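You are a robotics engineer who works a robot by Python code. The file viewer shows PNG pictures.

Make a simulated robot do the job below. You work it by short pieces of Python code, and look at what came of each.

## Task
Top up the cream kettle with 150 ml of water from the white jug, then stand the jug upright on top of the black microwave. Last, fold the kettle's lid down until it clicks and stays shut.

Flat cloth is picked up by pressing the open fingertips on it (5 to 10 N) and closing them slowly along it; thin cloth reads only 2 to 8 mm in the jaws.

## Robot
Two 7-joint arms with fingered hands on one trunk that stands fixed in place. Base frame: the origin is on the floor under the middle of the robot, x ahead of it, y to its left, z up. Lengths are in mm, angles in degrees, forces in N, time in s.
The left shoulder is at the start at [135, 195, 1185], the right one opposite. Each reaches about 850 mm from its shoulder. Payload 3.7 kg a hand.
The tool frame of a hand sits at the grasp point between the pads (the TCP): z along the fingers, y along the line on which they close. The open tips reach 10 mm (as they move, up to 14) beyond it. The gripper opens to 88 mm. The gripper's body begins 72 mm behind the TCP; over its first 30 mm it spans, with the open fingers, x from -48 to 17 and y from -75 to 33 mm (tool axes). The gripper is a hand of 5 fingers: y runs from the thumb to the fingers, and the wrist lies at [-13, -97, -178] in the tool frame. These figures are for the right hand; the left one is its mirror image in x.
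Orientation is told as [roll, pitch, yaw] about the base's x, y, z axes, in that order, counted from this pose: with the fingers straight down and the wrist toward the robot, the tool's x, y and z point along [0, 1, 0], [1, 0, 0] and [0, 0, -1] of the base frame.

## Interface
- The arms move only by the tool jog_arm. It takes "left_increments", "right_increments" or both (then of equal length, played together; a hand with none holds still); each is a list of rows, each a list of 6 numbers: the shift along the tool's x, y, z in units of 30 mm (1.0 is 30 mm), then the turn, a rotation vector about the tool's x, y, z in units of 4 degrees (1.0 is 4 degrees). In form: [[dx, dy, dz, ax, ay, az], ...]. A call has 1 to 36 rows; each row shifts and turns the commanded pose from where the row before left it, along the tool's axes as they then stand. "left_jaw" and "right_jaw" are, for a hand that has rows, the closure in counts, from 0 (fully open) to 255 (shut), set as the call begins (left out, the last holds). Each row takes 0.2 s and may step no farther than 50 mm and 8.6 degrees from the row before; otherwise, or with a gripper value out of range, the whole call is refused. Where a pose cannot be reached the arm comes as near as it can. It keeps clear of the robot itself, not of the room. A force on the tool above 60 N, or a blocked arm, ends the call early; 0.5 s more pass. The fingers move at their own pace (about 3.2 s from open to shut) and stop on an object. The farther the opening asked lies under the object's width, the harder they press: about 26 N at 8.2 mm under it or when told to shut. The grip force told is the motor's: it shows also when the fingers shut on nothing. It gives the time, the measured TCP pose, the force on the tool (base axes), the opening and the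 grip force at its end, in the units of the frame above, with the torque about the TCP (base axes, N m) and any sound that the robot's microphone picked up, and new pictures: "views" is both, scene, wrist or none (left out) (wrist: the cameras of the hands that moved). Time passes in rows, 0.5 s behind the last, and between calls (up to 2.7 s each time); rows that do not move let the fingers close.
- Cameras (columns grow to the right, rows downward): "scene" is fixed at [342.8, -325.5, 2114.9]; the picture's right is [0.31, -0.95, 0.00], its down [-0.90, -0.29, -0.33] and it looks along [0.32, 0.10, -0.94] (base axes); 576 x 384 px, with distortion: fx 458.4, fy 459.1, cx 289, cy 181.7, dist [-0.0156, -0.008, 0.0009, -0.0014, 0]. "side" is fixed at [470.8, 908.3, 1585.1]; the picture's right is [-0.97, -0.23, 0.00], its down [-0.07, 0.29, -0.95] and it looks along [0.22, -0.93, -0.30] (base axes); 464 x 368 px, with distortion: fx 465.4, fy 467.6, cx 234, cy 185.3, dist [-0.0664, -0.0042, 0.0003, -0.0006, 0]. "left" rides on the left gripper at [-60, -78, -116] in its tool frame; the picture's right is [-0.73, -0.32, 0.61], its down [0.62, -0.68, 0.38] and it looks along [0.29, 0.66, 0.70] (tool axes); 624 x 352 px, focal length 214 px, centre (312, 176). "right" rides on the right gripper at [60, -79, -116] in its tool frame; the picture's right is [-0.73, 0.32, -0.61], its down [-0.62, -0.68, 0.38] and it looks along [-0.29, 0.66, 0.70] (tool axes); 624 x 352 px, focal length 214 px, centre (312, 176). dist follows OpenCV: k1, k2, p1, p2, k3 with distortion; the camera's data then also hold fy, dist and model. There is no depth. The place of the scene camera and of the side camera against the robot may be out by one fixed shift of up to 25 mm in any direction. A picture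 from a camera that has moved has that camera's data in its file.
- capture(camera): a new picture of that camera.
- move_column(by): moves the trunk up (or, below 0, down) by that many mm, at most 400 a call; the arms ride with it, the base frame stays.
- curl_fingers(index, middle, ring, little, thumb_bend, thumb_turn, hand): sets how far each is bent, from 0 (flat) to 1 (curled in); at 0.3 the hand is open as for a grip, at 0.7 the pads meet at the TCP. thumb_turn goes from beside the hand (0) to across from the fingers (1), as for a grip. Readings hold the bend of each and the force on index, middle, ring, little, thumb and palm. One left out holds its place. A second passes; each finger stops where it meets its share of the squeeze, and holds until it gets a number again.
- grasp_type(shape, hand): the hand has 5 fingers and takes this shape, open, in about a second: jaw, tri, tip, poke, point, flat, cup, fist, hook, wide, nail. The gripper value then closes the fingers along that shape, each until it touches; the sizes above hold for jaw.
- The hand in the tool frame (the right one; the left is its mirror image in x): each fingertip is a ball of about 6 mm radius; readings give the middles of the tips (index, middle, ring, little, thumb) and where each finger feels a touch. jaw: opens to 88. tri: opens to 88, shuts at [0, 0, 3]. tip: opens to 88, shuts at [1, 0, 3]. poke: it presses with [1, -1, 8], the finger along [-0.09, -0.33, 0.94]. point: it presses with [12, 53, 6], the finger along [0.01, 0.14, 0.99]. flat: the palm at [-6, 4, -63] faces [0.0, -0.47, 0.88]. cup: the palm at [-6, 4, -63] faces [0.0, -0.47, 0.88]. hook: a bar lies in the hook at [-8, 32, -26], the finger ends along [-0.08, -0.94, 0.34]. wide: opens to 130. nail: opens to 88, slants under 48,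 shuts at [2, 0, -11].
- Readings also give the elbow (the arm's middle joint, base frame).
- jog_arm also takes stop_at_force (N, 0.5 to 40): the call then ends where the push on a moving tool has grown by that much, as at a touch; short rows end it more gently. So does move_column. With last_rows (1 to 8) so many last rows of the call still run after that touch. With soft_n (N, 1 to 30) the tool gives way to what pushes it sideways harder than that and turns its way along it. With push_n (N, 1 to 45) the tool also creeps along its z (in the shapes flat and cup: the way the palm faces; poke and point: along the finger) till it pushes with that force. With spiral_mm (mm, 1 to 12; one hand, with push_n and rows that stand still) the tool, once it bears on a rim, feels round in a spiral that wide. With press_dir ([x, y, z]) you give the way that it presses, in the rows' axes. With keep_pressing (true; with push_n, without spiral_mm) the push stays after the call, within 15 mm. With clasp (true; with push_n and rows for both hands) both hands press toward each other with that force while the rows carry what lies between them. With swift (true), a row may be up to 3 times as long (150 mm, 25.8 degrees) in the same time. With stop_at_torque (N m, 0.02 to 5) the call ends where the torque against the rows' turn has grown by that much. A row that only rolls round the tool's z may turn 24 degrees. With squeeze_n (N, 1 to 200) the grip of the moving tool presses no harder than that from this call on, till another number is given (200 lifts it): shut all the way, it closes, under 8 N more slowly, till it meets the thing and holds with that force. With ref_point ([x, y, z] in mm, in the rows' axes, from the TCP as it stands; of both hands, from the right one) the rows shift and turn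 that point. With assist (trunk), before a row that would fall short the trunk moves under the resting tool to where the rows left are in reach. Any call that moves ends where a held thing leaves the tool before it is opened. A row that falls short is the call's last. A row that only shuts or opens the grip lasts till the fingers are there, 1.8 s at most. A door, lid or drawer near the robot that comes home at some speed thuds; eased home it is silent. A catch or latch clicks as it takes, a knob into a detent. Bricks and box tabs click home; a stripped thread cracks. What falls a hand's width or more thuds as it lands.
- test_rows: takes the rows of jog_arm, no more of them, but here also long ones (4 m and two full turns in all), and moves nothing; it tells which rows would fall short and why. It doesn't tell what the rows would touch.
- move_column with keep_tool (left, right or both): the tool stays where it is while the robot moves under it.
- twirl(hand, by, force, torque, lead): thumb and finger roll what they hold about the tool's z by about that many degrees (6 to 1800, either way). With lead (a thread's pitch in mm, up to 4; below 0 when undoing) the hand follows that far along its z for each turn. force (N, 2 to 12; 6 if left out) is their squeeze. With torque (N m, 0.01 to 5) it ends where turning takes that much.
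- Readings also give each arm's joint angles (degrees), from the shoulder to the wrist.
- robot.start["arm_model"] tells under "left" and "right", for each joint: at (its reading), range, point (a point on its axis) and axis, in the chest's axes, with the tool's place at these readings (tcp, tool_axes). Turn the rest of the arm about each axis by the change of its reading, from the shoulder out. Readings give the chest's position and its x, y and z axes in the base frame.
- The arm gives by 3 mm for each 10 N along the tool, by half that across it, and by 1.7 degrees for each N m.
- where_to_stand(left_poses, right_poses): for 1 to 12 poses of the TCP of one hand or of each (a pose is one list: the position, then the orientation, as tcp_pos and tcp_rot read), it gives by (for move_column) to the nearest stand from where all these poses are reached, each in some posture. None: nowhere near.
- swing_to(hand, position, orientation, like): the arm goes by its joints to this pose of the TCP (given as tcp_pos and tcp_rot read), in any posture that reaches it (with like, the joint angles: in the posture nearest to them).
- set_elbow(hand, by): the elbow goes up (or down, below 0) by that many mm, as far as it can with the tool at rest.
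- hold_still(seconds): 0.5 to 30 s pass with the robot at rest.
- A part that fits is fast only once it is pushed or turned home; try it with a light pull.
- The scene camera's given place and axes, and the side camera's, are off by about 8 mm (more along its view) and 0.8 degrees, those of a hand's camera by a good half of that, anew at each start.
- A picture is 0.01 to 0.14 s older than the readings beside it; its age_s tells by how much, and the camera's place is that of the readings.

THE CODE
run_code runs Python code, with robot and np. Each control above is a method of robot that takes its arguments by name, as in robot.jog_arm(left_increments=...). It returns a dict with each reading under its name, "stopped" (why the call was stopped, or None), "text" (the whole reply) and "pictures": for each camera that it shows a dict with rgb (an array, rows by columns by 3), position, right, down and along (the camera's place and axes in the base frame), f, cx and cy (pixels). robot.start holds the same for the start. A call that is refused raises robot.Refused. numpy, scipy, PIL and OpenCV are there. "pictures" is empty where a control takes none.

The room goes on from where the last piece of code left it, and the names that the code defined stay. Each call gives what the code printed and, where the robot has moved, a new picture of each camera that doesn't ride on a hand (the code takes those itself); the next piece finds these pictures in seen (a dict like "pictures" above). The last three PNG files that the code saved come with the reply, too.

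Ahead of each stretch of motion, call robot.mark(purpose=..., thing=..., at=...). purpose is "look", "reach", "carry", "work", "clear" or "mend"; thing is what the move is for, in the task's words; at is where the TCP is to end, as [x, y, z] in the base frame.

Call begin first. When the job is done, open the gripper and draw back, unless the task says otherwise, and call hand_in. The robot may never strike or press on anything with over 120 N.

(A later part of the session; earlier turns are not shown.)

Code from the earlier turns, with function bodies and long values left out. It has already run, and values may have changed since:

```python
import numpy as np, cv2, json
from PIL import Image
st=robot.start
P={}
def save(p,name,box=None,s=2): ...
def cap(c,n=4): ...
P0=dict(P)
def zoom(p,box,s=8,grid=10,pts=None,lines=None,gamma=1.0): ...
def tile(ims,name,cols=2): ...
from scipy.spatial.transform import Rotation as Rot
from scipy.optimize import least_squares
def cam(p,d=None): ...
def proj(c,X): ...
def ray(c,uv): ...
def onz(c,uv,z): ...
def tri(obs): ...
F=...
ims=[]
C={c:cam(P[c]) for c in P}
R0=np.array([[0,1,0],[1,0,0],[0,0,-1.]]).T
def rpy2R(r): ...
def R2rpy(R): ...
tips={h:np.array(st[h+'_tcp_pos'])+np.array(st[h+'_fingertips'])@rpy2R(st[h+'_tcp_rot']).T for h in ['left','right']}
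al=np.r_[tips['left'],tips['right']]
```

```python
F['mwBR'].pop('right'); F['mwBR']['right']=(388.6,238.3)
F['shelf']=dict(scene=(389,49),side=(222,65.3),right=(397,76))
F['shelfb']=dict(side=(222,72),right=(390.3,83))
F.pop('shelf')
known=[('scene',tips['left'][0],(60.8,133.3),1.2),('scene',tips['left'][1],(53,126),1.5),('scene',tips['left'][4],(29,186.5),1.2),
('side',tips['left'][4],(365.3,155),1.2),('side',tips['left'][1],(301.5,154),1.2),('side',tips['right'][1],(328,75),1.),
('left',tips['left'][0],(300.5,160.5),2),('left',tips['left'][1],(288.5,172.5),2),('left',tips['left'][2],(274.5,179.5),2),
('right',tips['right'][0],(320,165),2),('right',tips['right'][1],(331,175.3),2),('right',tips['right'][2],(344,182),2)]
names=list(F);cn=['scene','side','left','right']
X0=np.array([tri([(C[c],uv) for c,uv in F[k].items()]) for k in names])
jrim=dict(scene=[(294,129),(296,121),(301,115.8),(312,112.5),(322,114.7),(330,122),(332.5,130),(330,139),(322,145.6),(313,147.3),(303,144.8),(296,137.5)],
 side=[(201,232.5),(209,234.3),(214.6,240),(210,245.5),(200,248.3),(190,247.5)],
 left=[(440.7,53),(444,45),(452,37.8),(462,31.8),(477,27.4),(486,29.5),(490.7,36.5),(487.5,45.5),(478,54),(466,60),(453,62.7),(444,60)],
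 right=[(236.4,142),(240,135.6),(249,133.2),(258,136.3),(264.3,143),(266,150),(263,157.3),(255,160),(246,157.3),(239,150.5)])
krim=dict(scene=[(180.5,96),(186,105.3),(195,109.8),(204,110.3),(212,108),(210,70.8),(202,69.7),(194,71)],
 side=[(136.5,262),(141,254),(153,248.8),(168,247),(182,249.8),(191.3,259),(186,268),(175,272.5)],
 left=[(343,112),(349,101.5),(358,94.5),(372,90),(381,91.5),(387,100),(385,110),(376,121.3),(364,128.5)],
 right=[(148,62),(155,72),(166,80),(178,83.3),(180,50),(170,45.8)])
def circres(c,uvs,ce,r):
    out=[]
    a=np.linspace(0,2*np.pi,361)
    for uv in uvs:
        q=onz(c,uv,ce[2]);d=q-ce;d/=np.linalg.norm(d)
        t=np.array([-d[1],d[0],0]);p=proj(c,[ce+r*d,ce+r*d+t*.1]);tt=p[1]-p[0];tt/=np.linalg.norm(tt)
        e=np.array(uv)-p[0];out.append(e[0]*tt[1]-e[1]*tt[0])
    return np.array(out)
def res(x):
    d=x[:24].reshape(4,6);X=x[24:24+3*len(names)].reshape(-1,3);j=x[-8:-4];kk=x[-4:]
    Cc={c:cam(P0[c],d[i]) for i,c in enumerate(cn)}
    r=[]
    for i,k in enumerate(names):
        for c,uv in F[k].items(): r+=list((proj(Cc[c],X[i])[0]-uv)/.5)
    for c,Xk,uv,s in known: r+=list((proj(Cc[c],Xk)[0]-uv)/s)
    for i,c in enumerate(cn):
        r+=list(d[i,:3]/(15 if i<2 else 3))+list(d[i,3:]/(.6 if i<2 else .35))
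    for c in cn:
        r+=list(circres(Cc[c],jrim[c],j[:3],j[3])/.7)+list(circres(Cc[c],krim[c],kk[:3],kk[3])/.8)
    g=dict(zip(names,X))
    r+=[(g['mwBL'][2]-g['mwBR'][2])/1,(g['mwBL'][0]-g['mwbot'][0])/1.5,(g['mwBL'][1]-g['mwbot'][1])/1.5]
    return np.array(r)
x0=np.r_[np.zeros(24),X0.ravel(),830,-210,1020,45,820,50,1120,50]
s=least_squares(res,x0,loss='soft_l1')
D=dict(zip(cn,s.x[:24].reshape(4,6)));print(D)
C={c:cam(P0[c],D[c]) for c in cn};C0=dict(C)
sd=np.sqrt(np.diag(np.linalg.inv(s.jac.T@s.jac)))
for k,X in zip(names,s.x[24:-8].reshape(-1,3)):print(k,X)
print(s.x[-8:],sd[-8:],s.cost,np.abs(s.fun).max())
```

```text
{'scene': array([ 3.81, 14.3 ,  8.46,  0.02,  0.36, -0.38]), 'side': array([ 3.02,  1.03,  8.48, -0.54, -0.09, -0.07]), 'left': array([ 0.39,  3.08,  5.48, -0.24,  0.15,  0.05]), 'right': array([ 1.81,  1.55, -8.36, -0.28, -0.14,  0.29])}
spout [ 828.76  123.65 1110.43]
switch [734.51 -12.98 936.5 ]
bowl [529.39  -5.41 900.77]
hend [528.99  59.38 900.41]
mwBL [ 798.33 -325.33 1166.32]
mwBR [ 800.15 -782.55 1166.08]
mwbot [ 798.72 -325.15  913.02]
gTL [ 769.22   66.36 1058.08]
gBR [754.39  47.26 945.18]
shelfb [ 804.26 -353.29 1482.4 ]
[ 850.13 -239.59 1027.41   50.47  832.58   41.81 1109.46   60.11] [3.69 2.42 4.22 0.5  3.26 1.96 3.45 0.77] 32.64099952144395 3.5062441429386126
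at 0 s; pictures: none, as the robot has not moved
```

```python
def circ(ce,r,R=np.eye(3),n=72):
    a=np.linspace(0,2*np.pi,n+1);return np.array(ce)+np.c_[r*np.cos(a),r*np.sin(a),0*a]@R.T
J=s.x[-8:-5].copy();K=s.x[-4:-1].copy()
def T(**o):
    X=tri([(C[c],uv) for c,uv in o.items()]);print(X,[(c,proj(C[c],X)[0]-uv) for c,uv in o.items()]);return X
print('handle top root');T(scene=(294,139.5),side=(202.5,255),left=(460,69),right=(235,147.5))
print('handle top corner');T(scene=(283,144),side=(207,262),left=(457,77),right=(223.5,147))
print('handle low corner');T(scene=(283.5,152),side=(207,283.5),left=(459.5,94.5),right=(219,154))
print('lid corners');a=T(scene=(222,55.5),side=(152.3,205.3),left=(351,58.7),right=(210.5,41.5));b=T(side=(187.3,207.3),right=(184.5,51.5))
print('knob');T(scene=(226,79.5),left=(374.5,63.5),right=(205.5,62.5))
print('hinge');T(side=(174,246),left=(386,94))
print('khandle');T(scene=(250,107),left=(406,82),right=(209,103));T(scene=(254,128.5),left=(420,107),right=(203,125.5))
zc=898
print('wall',onz(C['scene'],(526,149),zc),onz(C['scene'],(300,88),zc),onz(C['scene'],(100,35),zc),onz(C['side'],(194,206.5),zc))
print('front',onz(C['scene'],(195,264),zc),onz(C['scene'],(15,203),zc))
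print('mw',onz(C['scene'],(527,343),1166),onz(C['scene'],(323,277),1166),onz(C['side'],(348,194),1166))
ims=[]
for c,box in dict(scene=(275,103,345,173),side=(165,225,235,295),left=(430,27,500,97),right=(208,118,278,188)).items():
    L=[proj(C[c],circ(J,50.5)),proj(C[c],circ([J[0],J[1],zc],44))]
    if c in('scene','right'):L+=[proj(C[c],circ([J[0],J[1],z],44))[list(range(-19,19))] for z in (940,960)]
    ims.append(zoom(P[c],box,10,lines=L))
tile(ims,'a.png')
```

```text
handle top root
[ 820.15 -199.81 1003.7 ] [('scene', array([ 0.65, -0.23])), ('side', array([0.57, 0.41])), ('left', array([-0.01, -0.27])), ('right', array([-0.37, -0.44]))]
handle top corner
[ 800.49 -175.59 1000.84] [('scene', array([ 0.54, -0.42])), ('side', array([ 0.45, -0.86])), ('left', array([0.28, 2.78])), ('right', array([ 0.99, -0.81]))]
handle low corner
[ 804.26 -174.88  936.35] [('scene', array([ 0.28, -0.1 ])), ('side', array([-0.53, -1.13])), ('left', array([-0.5 ,  1.29])), ('right', array([-0.09,  0.51]))]
lid corners
[ 873.54   -4.97 1214.59] [('scene', array([ 0.12, -0.  ])), ('side', array([0.45, 0.53])), ('left', array([-0.36, -0.21])), ('right', array([ 0.19, -0.18]))]
[ 788.45   -2.45 1216.88] [('side', array([1.13, 1.22])), ('right', array([ 1.1 , -1.24]))]
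knob
[ 827.55  -30.37 1193.56] [('scene', array([0.53, 0.73])), ('left', array([-0.53,  0.18])), ('right', array([-0.  , -0.44]))]
hinge
[ 829.91  -22.   1108.1 ] [('side', array([1.62, 2.02])), ('left', array([-1.34, -2.06]))]
khandle
[ 831.83  -75.29 1082.65] [('scene', array([-0.72,  0.69])), ('left', array([-0.21,  0.45])), ('right', array([ 1.26, -0.09]))]
[828.46 -82.62 976.77] [('scene', array([ 0.24, -0.13])), ('left', array([-0.02, -0.15])), ('right', array([-0.38,  0.04]))]
wall [1048.92 -831.21  898.  ] [1032.54 -150.74  898.  ] [1016.96  502.71  898.  ] [1052.26 -819.25  898.  ]
front [445.54 -48.97 898.  ] [445.76 481.46 898.  ]
mw [ 478.36 -782.59 1166.  ] [ 476.76 -366.99 1166.  ] [ 445.5  -335.39 1166.  ]
at 0 s; pictures: a.png
```

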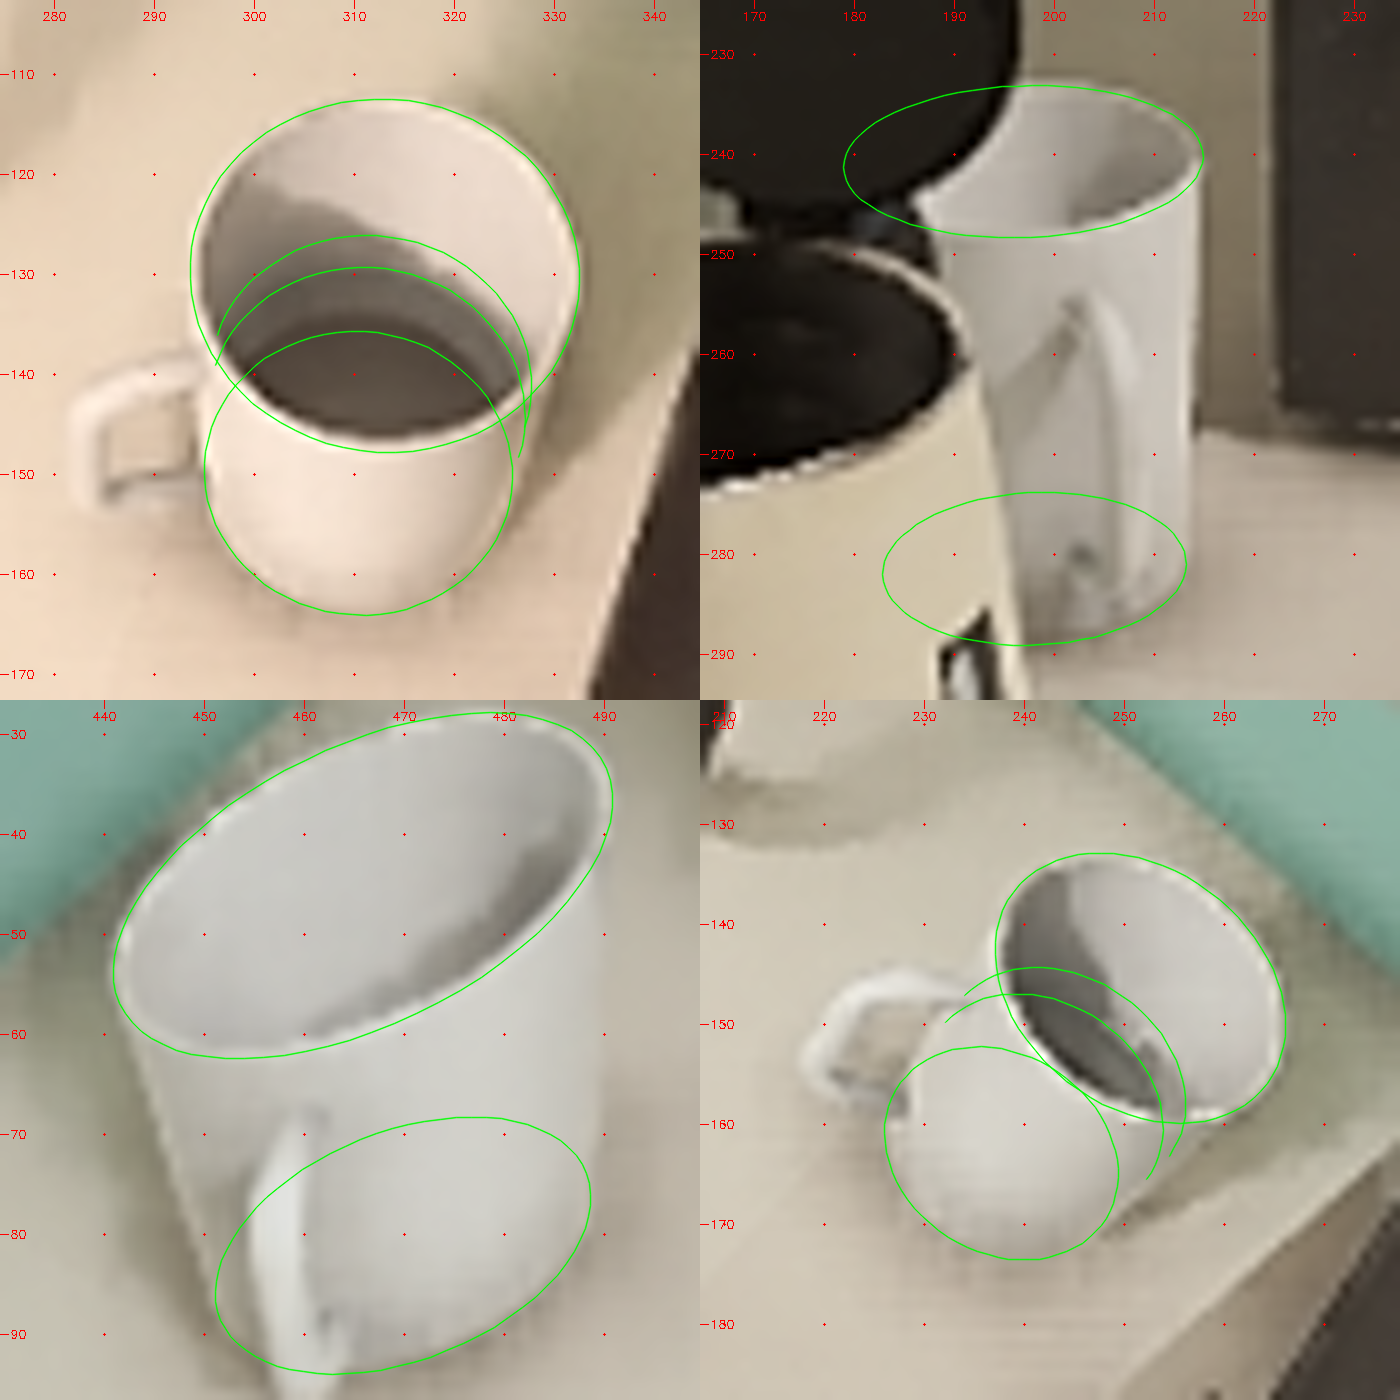

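```python
RL=rpy2R(st['left_tcp_rot']);pL=np.array(st['left_tcp_pos'])
def onx(c,uv,x,R=RL,p=pL):
    d=R.T@ray(c,uv);o=R.T@(c['t']-p);return o+d*(x-o[0])/d[0]
for n,uv,x in [('lMCP',(324,114),42),('lPIP',(315,131),39),('rMCP',(318,110),30),('rPIP',(304,131),26),('mPIP',(300.5,130),10),('mDIP',(299.5,146),9),('mtip',(301.5,154),9),('tbase',(353,108),0),('tMCP',(358,128),0),('tIP',(362,144.5),0),('ttip',(365.3,155),0)]:
    print(n,onx(C['side'],uv,x))
tile([zoom(P['side'],(285,60,395,170),8,gamma=.6),zoom(P['side'],(315,0,425,110),8,gamma=.6)],'a.png')
tile([zoom(P['right'],(250,110,470,310),6,gamma=.7)],'b.png')
tile([zoom(P['scene'],(0,105,80,215),8,gamma=.7),zoom(P['scene'],(190,180,370,384),4,gamma=.7)],'c.png')
```

```text
lMCP [ 42.    17.06 -70.04]
lPIP [ 39.   29.5 -42.6]
rMCP [ 30.    27.11 -73.9 ]
rPIP [ 26.    47.6  -39.14]
mPIP [ 10.    54.68 -37.31]
mDIP [  9.    55.26 -10.51]
mtip [ 9.   51.38  2.75]
tbase [  0.   -26.13 -74.84]
tMCP [  0.   -36.31 -43.29]
tIP [  0.   -44.7  -16.81]
ttip [  0.   -51.32   0.19]
at 0 s; pictures: a.png, c.png
```

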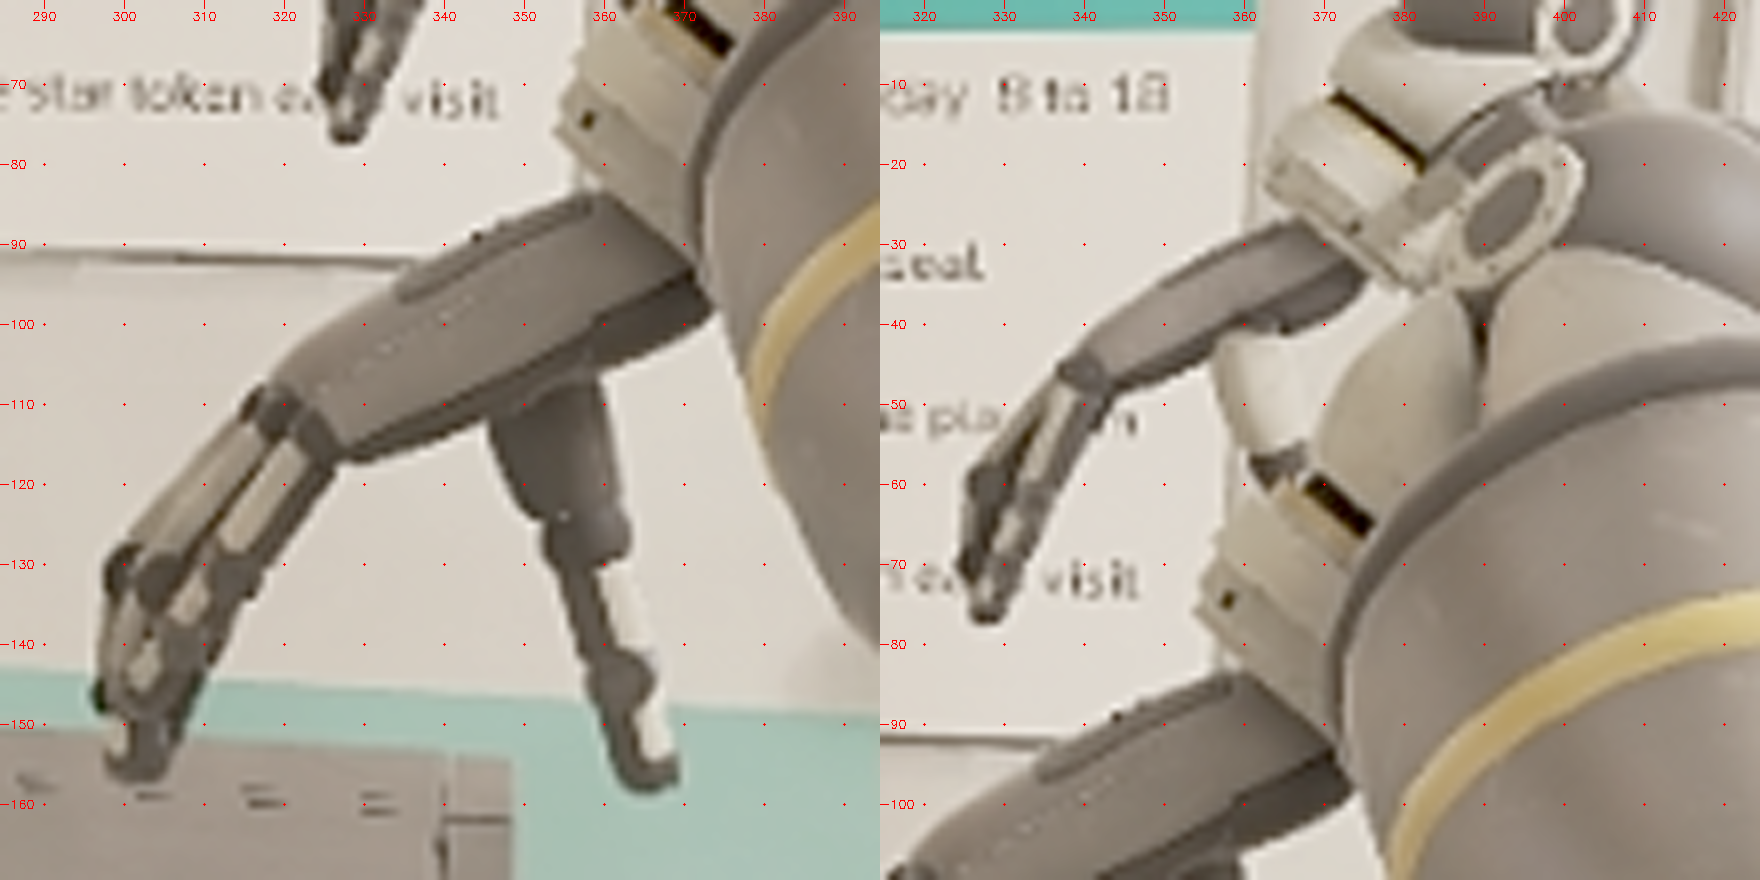

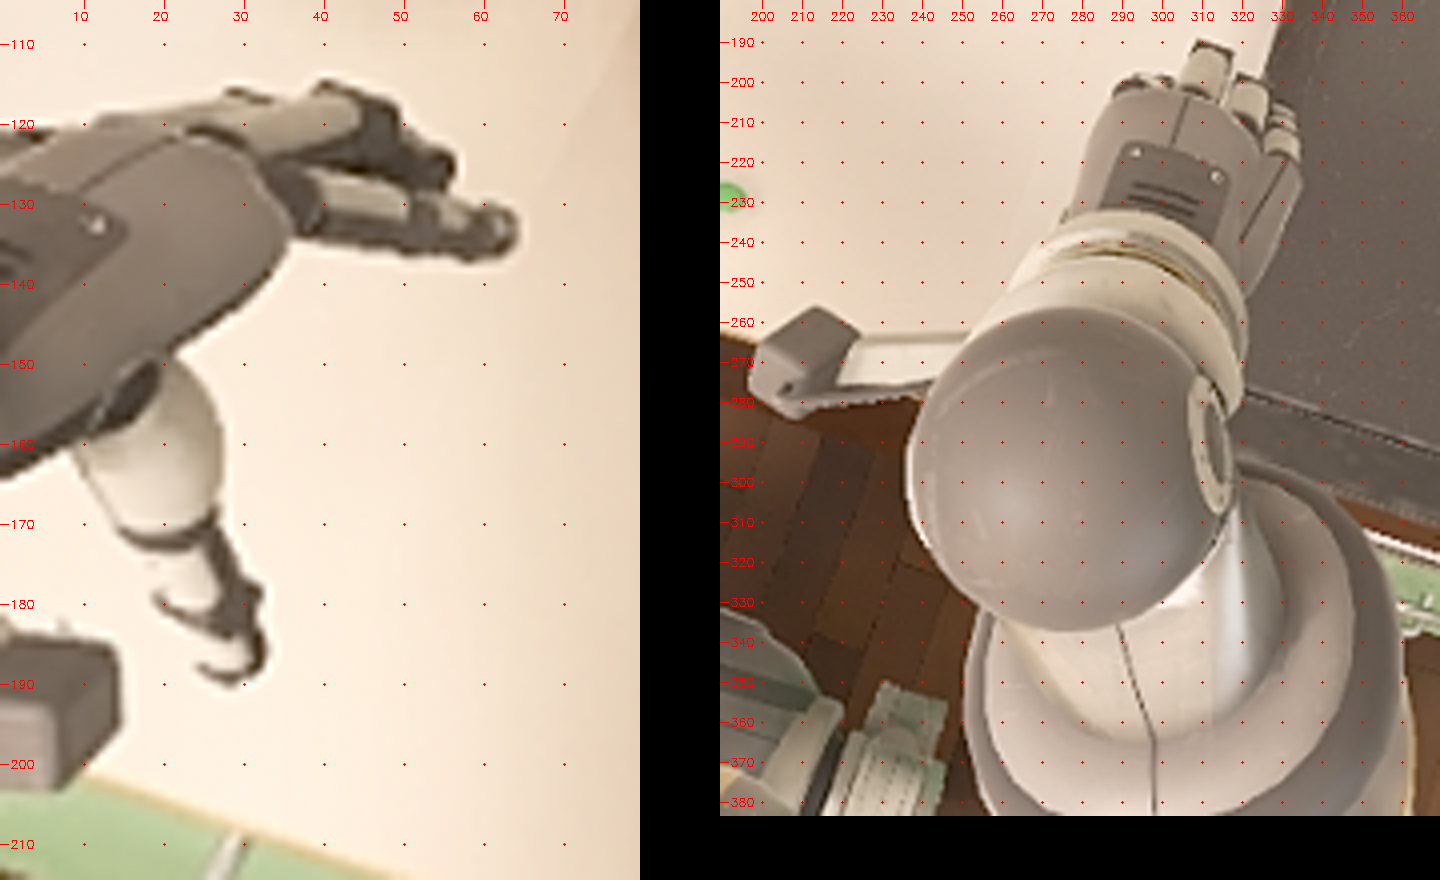

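```python
from scipy.optimize import linprog, brentq, differential_evolution, minimize
HM=dict(index=([(11,24,-76),(8,42,-33),(6,48,-9),(5,49,2)],[9,7.5,6.5,6]),
 middle=([(-12,24,-76),(-10,53,-37),(-9,54,-8),(-9,50,3)],[9,7.5,6.5,6]),
 ring=([(-29,24,-76),(-26,48,-38),(-24,51,-11),(-23,50,0)],[8,7,6.5,6]),
 little=([(-41,14,-75),(-39,31,-42),(-37,42,-25),(-36,48,-16)],[8,7,6.5,6]),
 thumb=([(0,-24,-89),(0,-36,-43),(0,-44,-16.5),(0,-50,.5)],[16,10,7.5,6]))
def chain(n,a):
    pts,rs=HM[n];pts=np.array(pts,float)
    sg=1 if n=='thumb' else -1   # a>0 opens (deg)
    ws=[.6,.4,.4] if n!='thumb' else [1,0,0]
    for j,w in enumerate(ws):
        t=np.radians(sg*a*w);M=np.array([[1,0,0],[0,np.cos(t),-np.sin(t)],[0,np.sin(t),np.cos(t)]])
        pts[j:]=(pts[j:]-pts[j])@M.T+pts[j]
    u=np.r_[np.linspace(0,1,8)[:-1],np.linspace(1,2,8)[:-1],np.linspace(2,3,5)]
    return np.c_[[np.interp(u,range(4),pts[:,i]) for i in range(3)]].T,np.interp(u,range(4),rs)
AG=np.arange(-25,17.1,1.0)
CH={n:np.array([chain(n,a)[0] for a in AG]) for n in HM};CR={n:chain(n,0)[1] for n in HM}
palm=np.array([(x,y,-63+(y-4)*.5) for x in np.linspace(-46,15,7) for y in np.linspace(-55,12,8)])
def sdj(X):  # jug frame: origin at rim centre
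    r=np.hypot(X[...,0],X[...,1]);dr=r-(50.3+np.minimum(X[...,2],0)*.03);dz=X[...,2]
    return np.hypot(np.maximum(dr,0),np.maximum(dz,0))+np.minimum(np.maximum(dr,dz),0)
ha=np.radians(126.7);hu=np.array([np.cos(ha),np.sin(ha),0])
hp=np.array([(49,-23),(72,-25),(81,-34),(80,-90),(72,-98),(47,-101)],float)
hp=np.c_[[np.interp(np.linspace(0,5,41),range(6),hp[:,i]) for i in range(2)]].T
HP=hp[:,:1]*hu+hp[:,1:]*np.array([0,0,1.])
def sdbox(X,lo,hi):
    q=np.maximum(np.array(lo)-X,X-np.array(hi));return np.linalg.norm(np.maximum(q,0),axis=-1)+np.minimum(q.max(-1),0)
MW=([446,-783,898],[799,-325,1166])
def Rg(az,pitch,roll):
    B=np.array([[0,0,1],[0,-1,0],[1,0,0.]]).T
    return Rot.from_euler('z',az,degrees=True).as_matrix()@Rot.from_euler('x',-roll,degrees=True).as_matrix()@Rot.from_euler('y',pitch,degrees=True).as_matrix()@B
def grasp(az,pitch,roll,fw,lf,d,verbose=False):
    R=Rg(az,pitch,roll);t=Rot.from_euler('z',az,degrees=True).apply([fw,lf,-d])
    con={};hc=99;op=99;mc=99
    for n in HM:
        W=CH[n]@R.T+t;dd=sdj(W)-CR[n];m=dd.min(1)
        op=min(op,m[-3])
        i=np.where(m>0)[0]
        if len(i)==0: return None
        i=i[0];k=dd[i].argmin();q=W[i,k]
        g=np.array([sdj(q+e*.1)-sdj(q-e*.1) for e in np.eye(3)]);g/=np.linalg.norm(g)
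        if i>0: con[n]=(q-g*sdj(q),-g,AG[i],k)
        hc=min(hc,(np.linalg.norm(W[i:-2,:,None]-HP,axis=-1)-CR[n][:,None]-6).min() if i<len(AG)-2 else 0)
        mc=min(mc,(sdbox(W[-3]+J,*MW)-CR[n]).min())
    Wp=palm@R.T+t;pc=sdj(Wp).min();hc=min(hc,np.linalg.norm(Wp[:,None]-HP,axis=-1).min()-6)
    if not all(n in con for n in['thumb','index','middle','ring']):return None
    pf=np.mean([con[n][0] for n in['index','middle','ring']],0);nf=np.mean([con[n][1] for n in['index','middle','ring']],0);nf/=np.linalg.norm(nf)
    l=pf-con['thumb'][0];l/=np.linalg.norm(l)
    a1=np.degrees(np.arccos(l@con['thumb'][1]));a2=np.degrees(np.arccos(-l@nf))
    if verbose:
        for n in con:print(n,con[n])
    return dict(a1=a1,a2=a2,hc=hc,pc=pc,op=op,mc=mc,tz=con['thumb'][0][2],iz=con['index'][0][2])
import itertools,time
t0=time.time();out=[]
for az,pitch,roll,fw,lf,d in itertools.product([-25,-10,5],[25,35,45,55,70],[0,8,16],[-10,-3,4,10],[-8,0],[25,31,37,43]):
    g=grasp(az,pitch,roll,fw,lf,d)
    if g and g['hc']>2 and g['pc']>2 and g['op']>3: out.append(((az,pitch,roll,fw,lf,d),g))
print(time.time()-t0,len(out))
out.sort(key=lambda o:max(o[1]['a1'],o[1]['a2'])+.3*max(o[1]['tz'],-18))
for o in out[:25]:print(o[0],{k:round(float(v),1) for k,v in o[1].items()})
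```

```text
1.3780055046081543 8
(-25, 35, 16, -10, -8, 25) {'a1': 25.6, 'a2': 25.3, 'hc': 2.9, 'pc': 13.8, 'op': 5.5, 'mc': 19.6, 'tz': -26.2, 'iz': 0.0}
(5, 25, 16, -10, -8, 43) {'a1': 26.5, 'a2': 27.7, 'hc': 3.7, 'pc': 7.6, 'op': 4.9, 'mc': 7.7, 'tz': -49.7, 'iz': -13.7}
(-25, 45, 16, -10, -8, 25) {'a1': 26.4, 'a2': 28.0, 'hc': 10.1, 'pc': 15.5, 'op': 3.9, 'mc': 20.2, 'tz': -17.1, 'iz': 0.0}
(-25, 45, 16, -10, -8, 31) {'a1': 27.5, 'a2': 28.2, 'hc': 5.8, 'pc': 10.6, 'op': 3.5, 'mc': 20.2, 'tz': -23.2, 'iz': 0.0}
(5, 25, 16, -10, -8, 37) {'a1': 27.1, 'a2': 28.4, 'hc': 2.1, 'pc': 8.2, 'op': 4.8, 'mc': 7.7, 'tz': -43.7, 'iz': -6.1}
(-25, 25, 0, -10, 0, 25) {'a1': 27.9, 'a2': 27.0, 'hc': 5.4, 'pc': 13.0, 'op': 4.8, 'mc': 26.1, 'tz': -15.2, 'iz': -9.5}
(-25, 35, 8, -10, -8, 25) {'a1': 28.3, 'a2': 28.4, 'hc': 6.7, 'pc': 14.3, 'op': 4.3, 'mc': 18.5, 'tz': -16.0, 'iz': 0.0}
(-25, 25, 0, -10, -8, 25) {'a1': 29.2, 'a2': 28.0, 'hc': 4.2, 'pc': 14.9, 'op': 4.5, 'mc': 18.3, 'tz': -12.6, 'iz': -19.9}
at 0 s; pictures: none, as the robot has not moved
```

```python
def cost(x,useh=True):
    g=grasp(*x)
    if g is None:return 200
    c=max(g['a1'],g['a2'])+1.*max(g['tz']+14,0)+1.*max(g['iz']+8,0)+5*max(2-g['pc'],0)+5*max(3-g['op'],0)
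    if useh:c+=5*max(3-g['hc'],0)+5*max(5-g['mc'],0)
    return c
for nm,b,u in [('level free',[(0,.1),(0,1),(0,1),(-20,25),(-25,15),(50,55)],False),
  ('level thumb in',[(5,40),(0,25),(-10,20),(-20,25),(-25,15),(35,70)],True),
  ('slant 25-40',[(-50,0),(20,40),(-10,25),(-20,25),(-25,15),(15,50)],True),
  ('slant 40-60',[(-50,10),(40,60),(-10,25),(-20,25),(-25,15),(10,50)],True),
  ('top',[(-50,30),(70,100),(-15,25),(-20,25),(-25,15),(5,50)],True)]:
    r=differential_evolution(cost,b,args=(u,),maxiter=60,popsize=12,seed=0,polish=False)
    print(nm,r.x,{k:round(float(v),1) for k,v in grasp(*r.x,verbose=True).items()})
```

```text
index (array([ -6.83, -48.4 , -47.21]), array([0.14, 0.99, 0.03]), np.float64(1.0), np.int64(16))
middle (array([ -0.78, -48.44, -61.68]), array([0.02, 1.  , 0.03]), np.float64(0.0), np.int64(18))
ring (array([ -3.2 , -47.92, -75.71]), array([0.07, 1.  , 0.03]), np.float64(-1.0), np.int64(18))
little (array([-24.68, -40.71, -89.82]), array([0.52, 0.85, 0.03]), np.float64(-2.0), np.int64(14))
thumb (array([-24.36,  42.13, -54.32]), array([ 0.5 , -0.87,  0.03]), np.float64(10.0), np.int64(13))
level free [ 0.    0.02  0.93 -3.89 -5.19 53.7 ] {'a1': 18.2, 'a2': 17.4, 'hc': 2.5, 'pc': 16.0, 'op': 6.1, 'mc': 14.5, 'tz': -54.3, 'iz': -47.2}
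index (array([  6.52, -48.09, -58.8 ]), array([-0.13,  0.99,  0.03]), np.float64(0.0), np.int64(16))
middle (array([ 12.45, -46.45, -73.45]), array([-0.26,  0.97,  0.03]), np.float64(-3.0), np.int64(18))
ring (array([ 10.12, -46.59, -87.46]), array([-0.21,  0.98,  0.03]), np.float64(-4.0), np.int64(18))
little (array([  -6.6 ,  -46.79, -101.5 ]), array([0.14, 0.99, 0.03]), np.float64(-8.0), np.int64(16))
thumb (array([-34.64,  33.38, -73.23]), array([ 0.72, -0.69,  0.03]), np.float64(11.0), np.int64(13))
level thumb in [15.09  0.03  4.95 -3.66 -7.42 68.68] {'a1': 17.3, 'a2': 17.3, 'hc': 5.0, 'pc': 16.5, 'op': 4.6, 'mc': 12.4, 'tz': -73.2, 'iz': -58.8}
index (array([-40.57, -29.15, -11.58]), array([0.81, 0.58, 0.03]), np.float64(-2.0), np.int64(16))
middle (array([-39.47, -29.82, -27.7 ]), array([0.8 , 0.6 , 0.03]), np.float64(-5.0), np.int64(18))
ring (array([-42.62, -24.33, -40.65]), array([0.87, 0.5 , 0.03]), np.float64(-9.0), np.int64(18))
little (array([-47.55, -10.91, -50.31]), array([0.97, 0.22, 0.03]), np.float64(-18.0), np.int64(18))
thumb (array([ 10.3 ,  48.4 , -27.05]), array([-0.21, -0.98,  0.03]), np.float64(12.0), np.int64(14))
slant 25-40 [-43.94  20.28   9.32  -9.32 -10.67  25.39] {'a1': 21.9, 'a2': 22.0, 'hc': 4.4, 'pc': 15.4, 'op': 3.8, 'mc': 33.2, 'tz': -27.1, 'iz': -11.6}
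index (array([-15.04, -48.  ,   0.  ]), array([ 0.21,  0.66, -0.73]), np.float64(10.0), np.int64(18))
middle (array([-20.25, -45.77,  -8.38]), array([0.4 , 0.91, 0.03]), np.float64(5.0), np.int64(18))
ring (array([-28.23, -40.92, -19.39]), array([0.57, 0.82, 0.03]), np.float64(0.0), np.int64(18))
little (array([-40.39, -28.67, -25.61]), array([0.82, 0.58, 0.03]), np.float64(-10.0), np.int64(18))
thumb (array([ -4.67,  49.34, -24.51]), array([ 0.09, -1.  ,  0.03]), np.float64(9.0), np.int64(12))
slant 40-60 [-17.47  40.92  21.99  -1.63  -1.29  22.21] {'a1': 16.9, 'a2': 16.7, 'hc': 7.1, 'pc': 9.5, 'op': 6.2, 'mc': 22.9, 'tz': -24.5, 'iz': 0.0}
index (array([-11.55, -48.58, -12.13]), array([0.23, 0.97, 0.03]), np.float64(-4.0), np.int64(18))
middle (array([-23.33, -44.16, -11.74]), array([0.47, 0.88, 0.03]), np.float64(-3.0), np.int64(18))
ring (array([-33.46, -37.22,  -8.13]), array([0.67, 0.74, 0.03]), np.float64(-4.0), np.int64(18))
little (array([-41.8 , -27.98,   0.  ]), array([ 0.5 ,  0.33, -0.8 ]), np.float64(-11.0), np.int64(18))
thumb (array([33.36, 37.64,  0.  ]), array([-0.64, -0.72, -0.26]), np.float64(10.0), np.int64(18))
top [-29.78  93.88  -2.69  11.11  -9.75   6.78] {'a1': 11.4, 'a2': 8.3, 'hc': 59.1, 'pc': 50.4, 'op': 7.5, 'mc': 16.0, 'tz': 0.0, 'iz': -12.1}
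at 0 s; pictures: none, as the robot has not moved
```

```python
AM=st['arm_model']
def fk(h,q,ch=None):
    m=AM[h];ch=ch or CHEST
    R=np.eye(3);t=np.zeros(3);pts=[]
    for i in range(7):
        p=np.array(m['point'][i]);a=np.array(m['axis'][i]);a=a/np.linalg.norm(a)
        pts.append(R@p+t)
        Ri=cv2.Rodrigues(a*np.radians(q[i]-m['at'][i]))[0]
        t=R@(p-Ri@p)+t;R=R@Ri
    pts.append(R@np.array(m['tcp'])+t)
    Rc,pc=ch
    return np.array(pts)@Rc.T+pc,Rc@R@np.array(m['tool_axes']).T
def chest(r): return (np.array(r['chest axes']).T,np.array(r['chest position']))
CHEST=chest(st)
print(fk('right',st['right_joint angles']))
def swivel(pts,h='right'):
    S,E,W=pts[1],pts[3],pts[5];u=(W-S)/np.linalg.norm(W-S)
    dn=np.array([0,0,-1.]);dn-=u*(dn@u);dn/=np.linalg.norm(dn);o=np.cross(dn,u)*(1 if h=='right' else -1)
    return np.degrees(np.arctan2((E-S)@o,(E-S)@dn))
def ik(h,p,R,sw,q0,ch=None):
    rg=np.array(AM[h]['range'])
    def f(q):
        pts,Rq=fk(h,q,ch)
        return np.r_[pts[-1]-p,200*cv2.Rodrigues(Rq@R.T)[0].ravel(),.3*(swivel(pts,h)-sw)]
    r=least_squares(f,np.clip(q0,rg[:,0]+.1,rg[:,1]-.1),bounds=(rg[:,0],rg[:,1]))
    return r.x,np.linalg.norm(r.fun[:6])
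qs=np.array(st['right_joint angles']);print('swivel',swivel(fk('right',qs)[0]))
for az,pt in [(12,10),(18,10),(24,10),(18,15),(24,15),(18,20),(24,20)]:
    r=differential_evolution(cost,[(az,az+.01),(pt,pt+.01),(-8,8),(-20,25),(-25,15),(45,80)],maxiter=40,popsize=10,seed=0,polish=False)
    print(r.x,{k:round(float(v),1) for k,v in grasp(*r.x).items()})
RG=Rg(18,14,0);pG=np.array([848,-248,960.])
for sw in (0,20,40):
  for q0 in ([40,10,0,60,-90,50,-90],[40,10,0,60,90,-50,90]):
    q,e=ik('right',pG,RG,sw,q0);print(sw,q,round(e,1),fk('right',q)[0][[3,5]].ravel())
print(robot.where_to_stand(right_poses=[list(pG)+list(R2rpy(RG))]))
for i in range(3):
    r=robot.capture(camera='side');print({k:v for k,v in r.items() if 'force' in k or 'torque' in k},list(r.keys()))
```

```text
(array([[ 133.97, -125.2 , 1184.59],
       [ 133.97, -195.2 , 1184.59],
       [ 165.73, -269.37, 1243.4 ],
       [ 248.79, -422.47, 1400.9 ],
       [ 292.14, -404.55, 1492.41],
       [ 369.51, -309.61, 1661.6 ],
       [ 402.57, -309.64, 1617.65],
       [ 466.14, -297.19, 1483.62]]), array([[ 0.,  1., -0.],
       [ 1., -0.,  0.],
       [ 0., -0., -1.]]))
swivel 64.52627917066572
[12.   10.01  7.16 -4.35 -8.93 77.52] {'a1': 18.7, 'a2': 18.6, 'hc': 4.1, 'pc': 13.6, 'op': 4.1, 'mc': 10.7, 'tz': -79.9, 'iz': -65.7}
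[18.   10.    5.98  2.6  -3.7  79.66] {'a1': 19.1, 'a2': 19.3, 'hc': 3.2, 'pc': 5.8, 'op': 3.6, 'mc': 18.3, 'tz': -79.3, 'iz': -62.3}
[24.01 10.    7.02 -4.34 -8.98 74.95] {'a1': 18.7, 'a2': 18.6, 'hc': 3.8, 'pc': 13.6, 'op': 4.0, 'mc': 7.7, 'tz': -77.2, 'iz': -63.2}
[18.   15.    7.95 -7.27 -8.09 70.54] {'a1': 19.6, 'a2': 19.6, 'hc': 3.4, 'pc': 13.3, 'op': 6.2, 'mc': 8.0, 'tz': -72.7, 'iz': -57.7}
[24.   15.    5.2  -5.4  -8.5  74.91] {'a1': 20.4, 'a2': 19.8, 'hc': 3.3, 'pc': 12.2, 'op': 4.7, 'mc': 7.1, 'tz': -73.2, 'iz': -64.5}
[18.01 20.01  7.97 -8.71 -9.96 75.04] {'a1': 21.1, 'a2': 20.9, 'hc': 4.1, 'pc': 12.3, 'op': 5.4, 'mc': 5.5, 'tz': -75.4, 'iz': -63.7}
[24.01 20.01  7.8   0.21 -5.82 71.34] {'a1': 22.0, 'a2': 22.2, 'hc': 3.1, 'pc': 2.5, 'op': 3.0, 'mc': 12.7, 'tz': -67.2, 'iz': -46.9}
0 [  63.09  -23.     49.55   68.78 -164.     15.69 -161.1 ] 22.2 [ 376.    -86.08  981.78  651.4  -224.68  966.9 ]
0 [ 51.48   0.96   1.33  72.29 -33.65 -33.57 114.15] 0.0 [ 348.85 -201.38  928.84  651.09 -210.07  990.94]
20 [  62.9   -23.     49.31   68.93 -164.     15.66 -160.89] 22.3 [ 375.38  -86.    981.09  650.91 -224.41  966.71]
20 [ 52.86  12.18 -15.36  72.29 -31.56 -40.2  131.3 ] 0.0 [ 350.71 -257.59  938.11  651.09 -210.05  990.93]
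40 [  62.72  -23.     49.07   69.07 -164.     15.63 -160.69] 22.3 [ 374.78  -85.93  980.42  650.43 -224.15  966.53]
40 [ 57.73  22.48 -33.32  72.29 -27.07 -46.21 146.84] 0.0 [ 359.27 -307.18  964.77  651.1  -210.04  990.91]
{'stopped': None, 'text': 'by: -100.0', 'by': -100.0, 'pictures': {}}
{} ['stopped', 'text', 'taken', 'pictures']
{} ['stopped', 'text', 'taken', 'pictures']
{} ['stopped', 'text', 'taken', 'pictures']
at 0 s; pictures: scene, side
```

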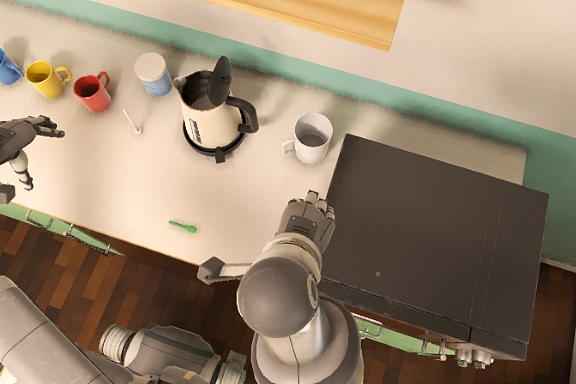

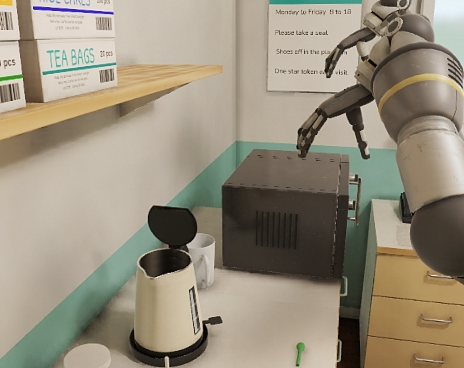

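```python
from scipy.spatial.transform import Slerp
def rows_from(p0,R0_,poses):
    rows=[];p=np.array(p0,float);R=R0_
    for q,Q in poses:
        rows.append(list(R.T@(np.array(q)-p)/30)+list(np.degrees(Rot.from_matrix(R.T@Q).as_rotvec())/4));p=np.array(q,float);R=Q
    return [[float(v) for v in r] for r in rows]
def line(p0,Ra,p1,Rb,n,ease=False):
    u=np.linspace(0,1,n+1)[1:]
    if ease:u=.5*u+.5*(3*u**2-2*u**3)
    sl=Slerp([0,1],Rot.from_matrix([Ra,Rb]))
    return [(np.array(p0)*(1-a)+np.array(p1)*a,sl(min(a,1)).as_matrix()) for a in u]
pR=np.array(st['right_tcp_pos']);RR=rpy2R(st['right_tcp_rot'])
path=line(pR,RR,[680,-220,1100],RG,14)+line([680,-220,1100],RG,pG,RG,8)
r=robot.test_rows(right_increments=rows_from(pR,RR,path));print(r)
def ws(p,R,h='right'): return robot.where_to_stand(**{h+'_poses':[[float(v) for v in list(p)+list(R2rpy(R))]]})['by']
print(R2rpy(RG))
for x in (700,780,820,848,900,950,1000,1050,1100):
    print(x,[ws([x,-248,z],RG) for z in (960,1050,1200,1400)])
```

```text
{'stopped': None, 'text': 'right hand would fall short: row 17, 19, 22 (row 17: joint 3, 5 at its end (1 is at the shoulder); short by 29.0 mm and 1.0 degrees; another posture of the arm reaches the last pose; with assist the robot looks for a place from which the rows are in reach)\nright fingertips at the last pose, as now bent (base frame): [[868.0, -292.0, 965.0], [866.0, -293.0, 952.0], [860.0, -295.0, 939.0], [841.0, -299.0, 930.0], [835.0, -198.0, 961.0]]', 'right hand would fall short': 'row 17, 19, 22 (row 17: joint 3, 5 at its end (1 is at the shoulder); short by 29.0 mm and 1.0 degrees; another posture of the arm reaches the last pose; with assist the robot looks for a place from which the rows are in reach)', 'right fingertips at the last pose, as now bent (base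 frame)': [[868.0, -292.0, 965.0], [866.0, -293.0, 952.0], [860.0, -295.0, 939.0], [841.0, -299.0, 930.0], [835.0, -198.0, 961.0]], 'pictures': {}}
[ 76.   0. -72.]
700 [0.0, 0.0, 0.0, 0.0]
780 [0.0, 0.0, 0.0, 0.0]
820 [-100.0, 0.0, 0.0, -100.0]
848 [-100.0, -100.0, 0.0, -100.0]
900 [-100.0, -100.0, -100.0, -100.0]
950 [-200.0, -200.0, -200.0, None]
1000 [-200.0, -200.0, -200.0, None]
1050 [-200.0, -200.0, None, None]
1100 [None, None, None, None]
at 0 s; pictures: scene, side
```

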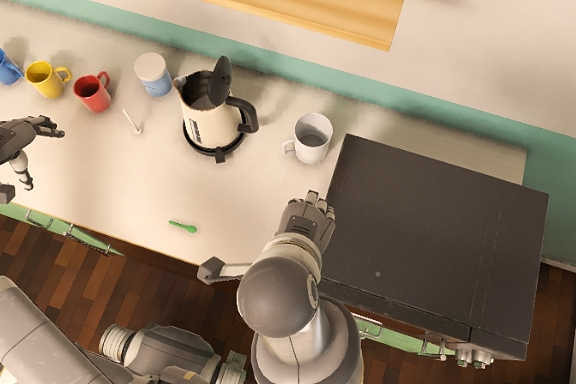

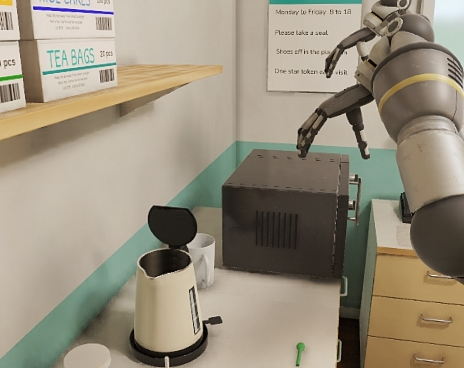

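```python
def armspheres(q,h='right',ch=None,a=14):
    pts,R=fk(h,q,ch);S,E,Fm,W,Tc=pts[1],pts[3],pts[4],pts[5],pts[7]
    u=(Fm-W)/np.linalg.norm(Fm-W)
    A=[(W+u*s,r) for s,r in[(0,45),(40,50),(80,56),(120,61),(160,61),(200,55),(240,46),(280,46)]]+[(E,52)]
    ua=(pts[2]-S)/np.linalg.norm(pts[2]-S);A+=[(S+ua*s,58) for s in(100,160,220,280)]
    A+=[(W+(pts[6]-W)*1.1,42)]
    m=np.array([1 if h=='right' else -1,1,1])
    Hh=[(Tc+R@(np.array(p)*m),r) for p,r in[((64,-86,-124),20),((-13,-35,-100),30),((-13,0,-85),28),((-38,0,-82),12)]]
    for n in HM:
        p,r=chain(n,a);Hh+=[(Tc+R@(pp*m),rr) for pp,rr in zip(p[::3],r[::3])]
    return A,Hh
BOX=dict(mw=([410,-783,898],[799,-325,1166]),counter=([446,-830,0],[1040,1500,898]),shelf=([800,-353,1400],[1040,1500,1800]),wall=([1030,-2000,0],[1100,2000,3000]),lefthand=([300,50,1380],[550,420,1620]))
def clear(q,h='right',ch=None,a=14):
    A,Hh=armspheres(q,h,ch,a);o={}
    for nm,L in(('arm',A),('hand',Hh)):
        X=np.array([p for p,r in L]);r=np.array([r for p,r in L])
        for b in BOX:o[nm[0]+'_'+b]=int((sdbox(X,*BOX[b])-r).min())
    return o
for tgt,Rt in [([680,-235,1060],Rg(5,14,0)),([640,-200,1150],Rg(5,20,0)),([700,-240,1000],Rg(5,12,5))]:
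    for q0 in ([40,10,0,90,-30,-50,120],[40,10,0,90,150,50,-50]):
        q,e=ik('right',np.array(tgt,float),Rt,10,q0);print(tgt,q,e)
        for u in np.linspace(0,1,11):
            qq=qs+(q-qs)*u;p=fk('right',qq)[0][-1];d=np.array(tgt)-pR;tt=np.clip((p-pR)@d/(d@d),0,1)
            print('  ',round(u,1),p,int(np.linalg.norm(p-pR-tt*d)),{k:v for k,v in clear(qq).items() if v<100})
```

```text
[680, -235, 1060] [ 37.2    6.05 -11.78 119.06 -39.43 -74.83 115.33] 2.0584840994946407e-05
   0.0 [ 466.14 -297.19 1483.62] 1 {}
   0.1 [ 540.48 -177.07 1463.  ] 127 {}
   0.2 [ 573.58  -61.57 1449.58] 238 {}
   0.3 [ 579.17   23.61 1452.9 ] 320 {'a_mw': 65, 'h_lefthand': 37}
   0.4 [ 581.99   62.79 1467.98] 362 {'a_mw': 11, 'a_lefthand': 83, 'h_lefthand': 17}
   0.5 [ 600.84   56.47 1476.41] 362 {'a_mw': -34, 'a_lefthand': 68, 'h_lefthand': -5}
   0.6 [ 637.64   17.24 1458.38] 331 {'a_mw': -32, 'a_lefthand': 75, 'h_lefthand': 17}
   0.7 [ 680.17  -39.92 1404.  ] 280 {'a_mw': -12, 'a_counter': 96, 'h_lefthand': 78}
   0.8 [ 711.74 -104.78 1314.4 ] 212 {'a_mw': 11, 'a_counter': 47, 'h_shelf': 90}
   0.9 [ 716.67 -171.77 1196.26] 121 {'a_mw': 48, 'a_counter': 28, 'h_mw': 89}
   1.0 [ 680. -235. 1060.] 0 {'a_mw': 74, 'a_counter': 30, 'h_mw': 16}
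[680, -235, 1060] [ 37.18   6.05 -11.75 119.07 140.59  74.8  -64.68] 1.2863350955126379e-05
   0.0 [ 466.14 -297.19 1483.62] 1 {}
   0.1 [ 461.99 -184.55 1429.34] 110 {}
   0.2 [ 416.74 -107.74 1398.43] 199 {}
   0.3 [ 364.91  -78.9  1404.25] 248 {'a_mw': 65, 'h_lefthand': 67}
   0.4 [ 343.55  -95.93 1436.71] 240 {'a_mw': 11, 'h_lefthand': 82}
   0.5 [ 373.7  -143.81 1467.11] 180 {'a_mw': -34}
   0.6 [ 450.52 -200.57 1463.78] 98 {'a_mw': -32}
   0.7 [ 547.58 -245.42 1409.01] 55 {'a_mw': -12, 'a_counter': 96}
   0.8 [ 631.53 -265.56 1307.4 ] 68 {'a_mw': 11, 'a_counter': 47}
   0.9 [ 678.04 -259.35 1181.64] 54 {'a_mw': 48, 'a_counter': 28, 'h_mw': 5}
   1.0 [ 680. -235. 1060.] 0 {'a_mw': 74, 'a_counter': 30, 'h_mw': 16}
[640, -200, 1150] [ 50.43   1.37 -16.13 127.83 -40.3  -98.34  98.77] 3.595093471822542e-13
   0.0 [ 466.14 -297.19 1483.62] 1 {}
   0.1 [ 537.   -166.64 1472.32] 130 {}
   0.2 [ 558.17  -39.73 1469.1 ] 247 {'h_lefthand': 90}
   0.3 [ 544.15   52.17 1484.6 ] 337 {'a_mw': 81, 'a_lefthand': 95, 'h_lefthand': 13}
   0.4 [ 525.38   89.8  1515.11] 381 {'a_mw': 31, 'a_lefthand': 54, 'h_lefthand': -22}
   0.5 [ 528.38   74.33 1540.95] 375 {'a_mw': -18, 'a_lefthand': 37, 'h_lefthand': -55}
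   0.6 [ 559.91   23.08 1538.07] 330 {'a_mw': -20, 'a_lefthand': 44, 'h_lefthand': -34}
   0.7 [ 606.91  -42.41 1492.38] 266 {'a_mw': 2, 'a_lefthand': 67, 'h_lefthand': 43}
   0.8 [ 647.97 -106.28 1404.58] 192 {'a_mw': 30, 'a_counter': 80, 'h_lefthand': 75}
   0.9 [ 663.74 -160.34 1285.31] 106 {'a_mw': 56, 'a_counter': 40}
   1.0 [ 640. -200. 1150.] 0 {'a_mw': 94, 'a_counter': 32, 'h_mw': 51}
[640, -200, 1150] [ 50.4    1.37 -16.11 127.84 139.72  98.31 -81.24] 0.0
   0.0 [ 466.14 -297.19 1483.62] 1 {}
   0.1 [ 451.34 -187.27 1429.52] 104 {}
   0.2 [ 398.56 -116.49 1394.84] 192 {}
   0.3 [ 339.2   -93.31 1392.94] 246 {'a_mw': 81, 'h_lefthand': 84}
   0.4 [ 306.88 -112.82 1417.8 ] 250 {'a_mw': 31, 'h_lefthand': 94}
   0.5 [ 322.4  -158.91 1447.17] 203 {'a_mw': -18, 'a_lefthand': 86}
   0.6 [ 384.97 -210.12 1454.29] 122 {'a_mw': -20, 'a_lefthand': 76}
   0.7 [ 474.25 -246.79 1421.43] 40 {'a_mw': 2, 'a_lefthand': 87}
   0.8 [ 560.99 -256.92 1348.06] 21 {'a_mw': 30, 'a_counter': 80}
   0.9 [ 620.22 -238.81 1249.81] 31 {'a_mw': 56, 'a_counter': 40, 'h_mw': 72}
   1.0 [ 640. -200. 1150.] 0 {'a_mw': 94, 'a_counter': 32, 'h_mw': 51}
[700, -240, 1000] [ 32.1    6.37 -11.78 109.51 -48.02 -61.02 124.99] 1.8515292940387674e-05
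   0.0 [ 466.14 -297.19 1483.62] 1 {}
   0.1 [ 545.14 -185.25 1459.63] 122 {}
   0.2 [ 589.12  -77.19 1440.4 ] 229 {}
   0.3 [ 608.98    5.13 1434.02] 309 {'a_mw': 59, 'h_lefthand': 49}
   0.4 [ 624.39   47.65 1435.9 ] 353 {'a_mw': 4, 'h_lefthand': 48}
   0.5 [ 649.83   49.53 1430.38] 361 {'a_mw': -48, 'a_lefthand': 88, 'h_lefthand': 37}
   0.6 [ 686.16   20.06 1401.37] 339 {'a_mw': -33, 'h_shelf': 90, 'h_lefthand': 59}
   0.7 [ 723.31  -29.55 1341.31] 295 {'a_mw': -13, 'a_counter': 81, 'h_shelf': 95}
   0.8 [ 747.8   -92.22 1251.03] 227 {'a_mw': 16, 'a_counter': 27, 'h_shelf': 93}
   0.9 [ 745.47 -164.31 1134.69] 131 {'a_mw': 54, 'a_counter': 12, 'h_mw': 85}
   1.0 [ 700. -240. 1000.] 0 {'a_mw': 72, 'a_counter': -1, 'h_mw': 11, 'h_counter': 69}
[700, -240, 1000] [ 32.09   6.37 -11.74 109.53 132.    60.99 -55.03] 1.2049841772404979e-05
   0.0 [ 466.14 -297.19 1483.62] 1 {}
   0.1 [ 471.42 -184.27 1430.83] 109 {}
   0.2 [ 435.85 -102.46 1401.32] 198 {}
   0.3 [ 392.95  -65.76 1408.35] 247 {'a_mw': 59, 'h_lefthand': 55}
   0.4 [ 379.5   -74.78 1441.02] 242 {'a_mw': 4, 'h_lefthand': 60}
   0.5 [ 416.18 -117.07 1469.  ] 188 {'a_mw': -48}
   0.6 [ 497.05 -172.32 1459.11] 122 {'a_mw': -33}
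   0.7 [ 594.1  -220.2  1393.36] 98 {'a_mw': -13, 'a_counter': 81}
   0.8 [ 673.08 -247.44 1277.65] 99 {'a_mw': 16, 'a_counter': 27}
   0.9 [ 710.17 -251.58 1136.68] 68 {'a_mw': 54, 'a_counter': 12, 'h_mw': 2}
   1.0 [ 700. -240. 1000.] 0 {'a_mw': 72, 'a_counter': -1, 'h_mw': 11, 'h_counter': 69}
at 0 s; pictures: none, as the robot has not moved
```

```python
t0=time.time()
Sh=np.array([134,-195,1185.])
for el in (-60,-30,0,30,60,90,120):
    d=np.array([np.cos(np.radians(el)),0,np.sin(np.radians(el))])
    Rr=Rot.from_euler('y',-el,degrees=True).as_matrix()@Rg(28.6,0,0)
    print(el,[(L,ws(Sh+d*L,Rr)) for L in (700,750,800,850,900,950,1000)])
print(time.time()-t0)
```

```text
-60 [(700, 0.0), (750, -100.0), (800, -100.0), (850, -100.0), (900, -200.0), (950, -200.0), (1000, -200.0)]
-30 [(700, 0.0), (750, -100.0), (800, -100.0), (850, -200.0), (900, -200.0), (950, -200.0), (1000, -200.0)]
0 [(700, 0.0), (750, -100.0), (800, -200.0), (850, -200.0), (900, -200.0), (950, None), (1000, None)]
30 [(700, 0.0), (750, -100.0), (800, -100.0), (850, None), (900, None), (950, None), (1000, None)]
60 [(700, 0.0), (750, 100.0), (800, 200.0), (850, 200.0), (900, 200.0), (950, None), (1000, None)]
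90 [(700, 0.0), (750, 100.0), (800, 100.0), (850, 200.0), (900, 200.0), (950, 200.0), (1000, 200.0)]
120 [(700, 0.0), (750, 100.0), (800, 100.0), (850, 200.0), (900, 200.0), (950, 200.0), (1000, None)]
8.234777450561523
at 0 s; pictures: scene, side
```

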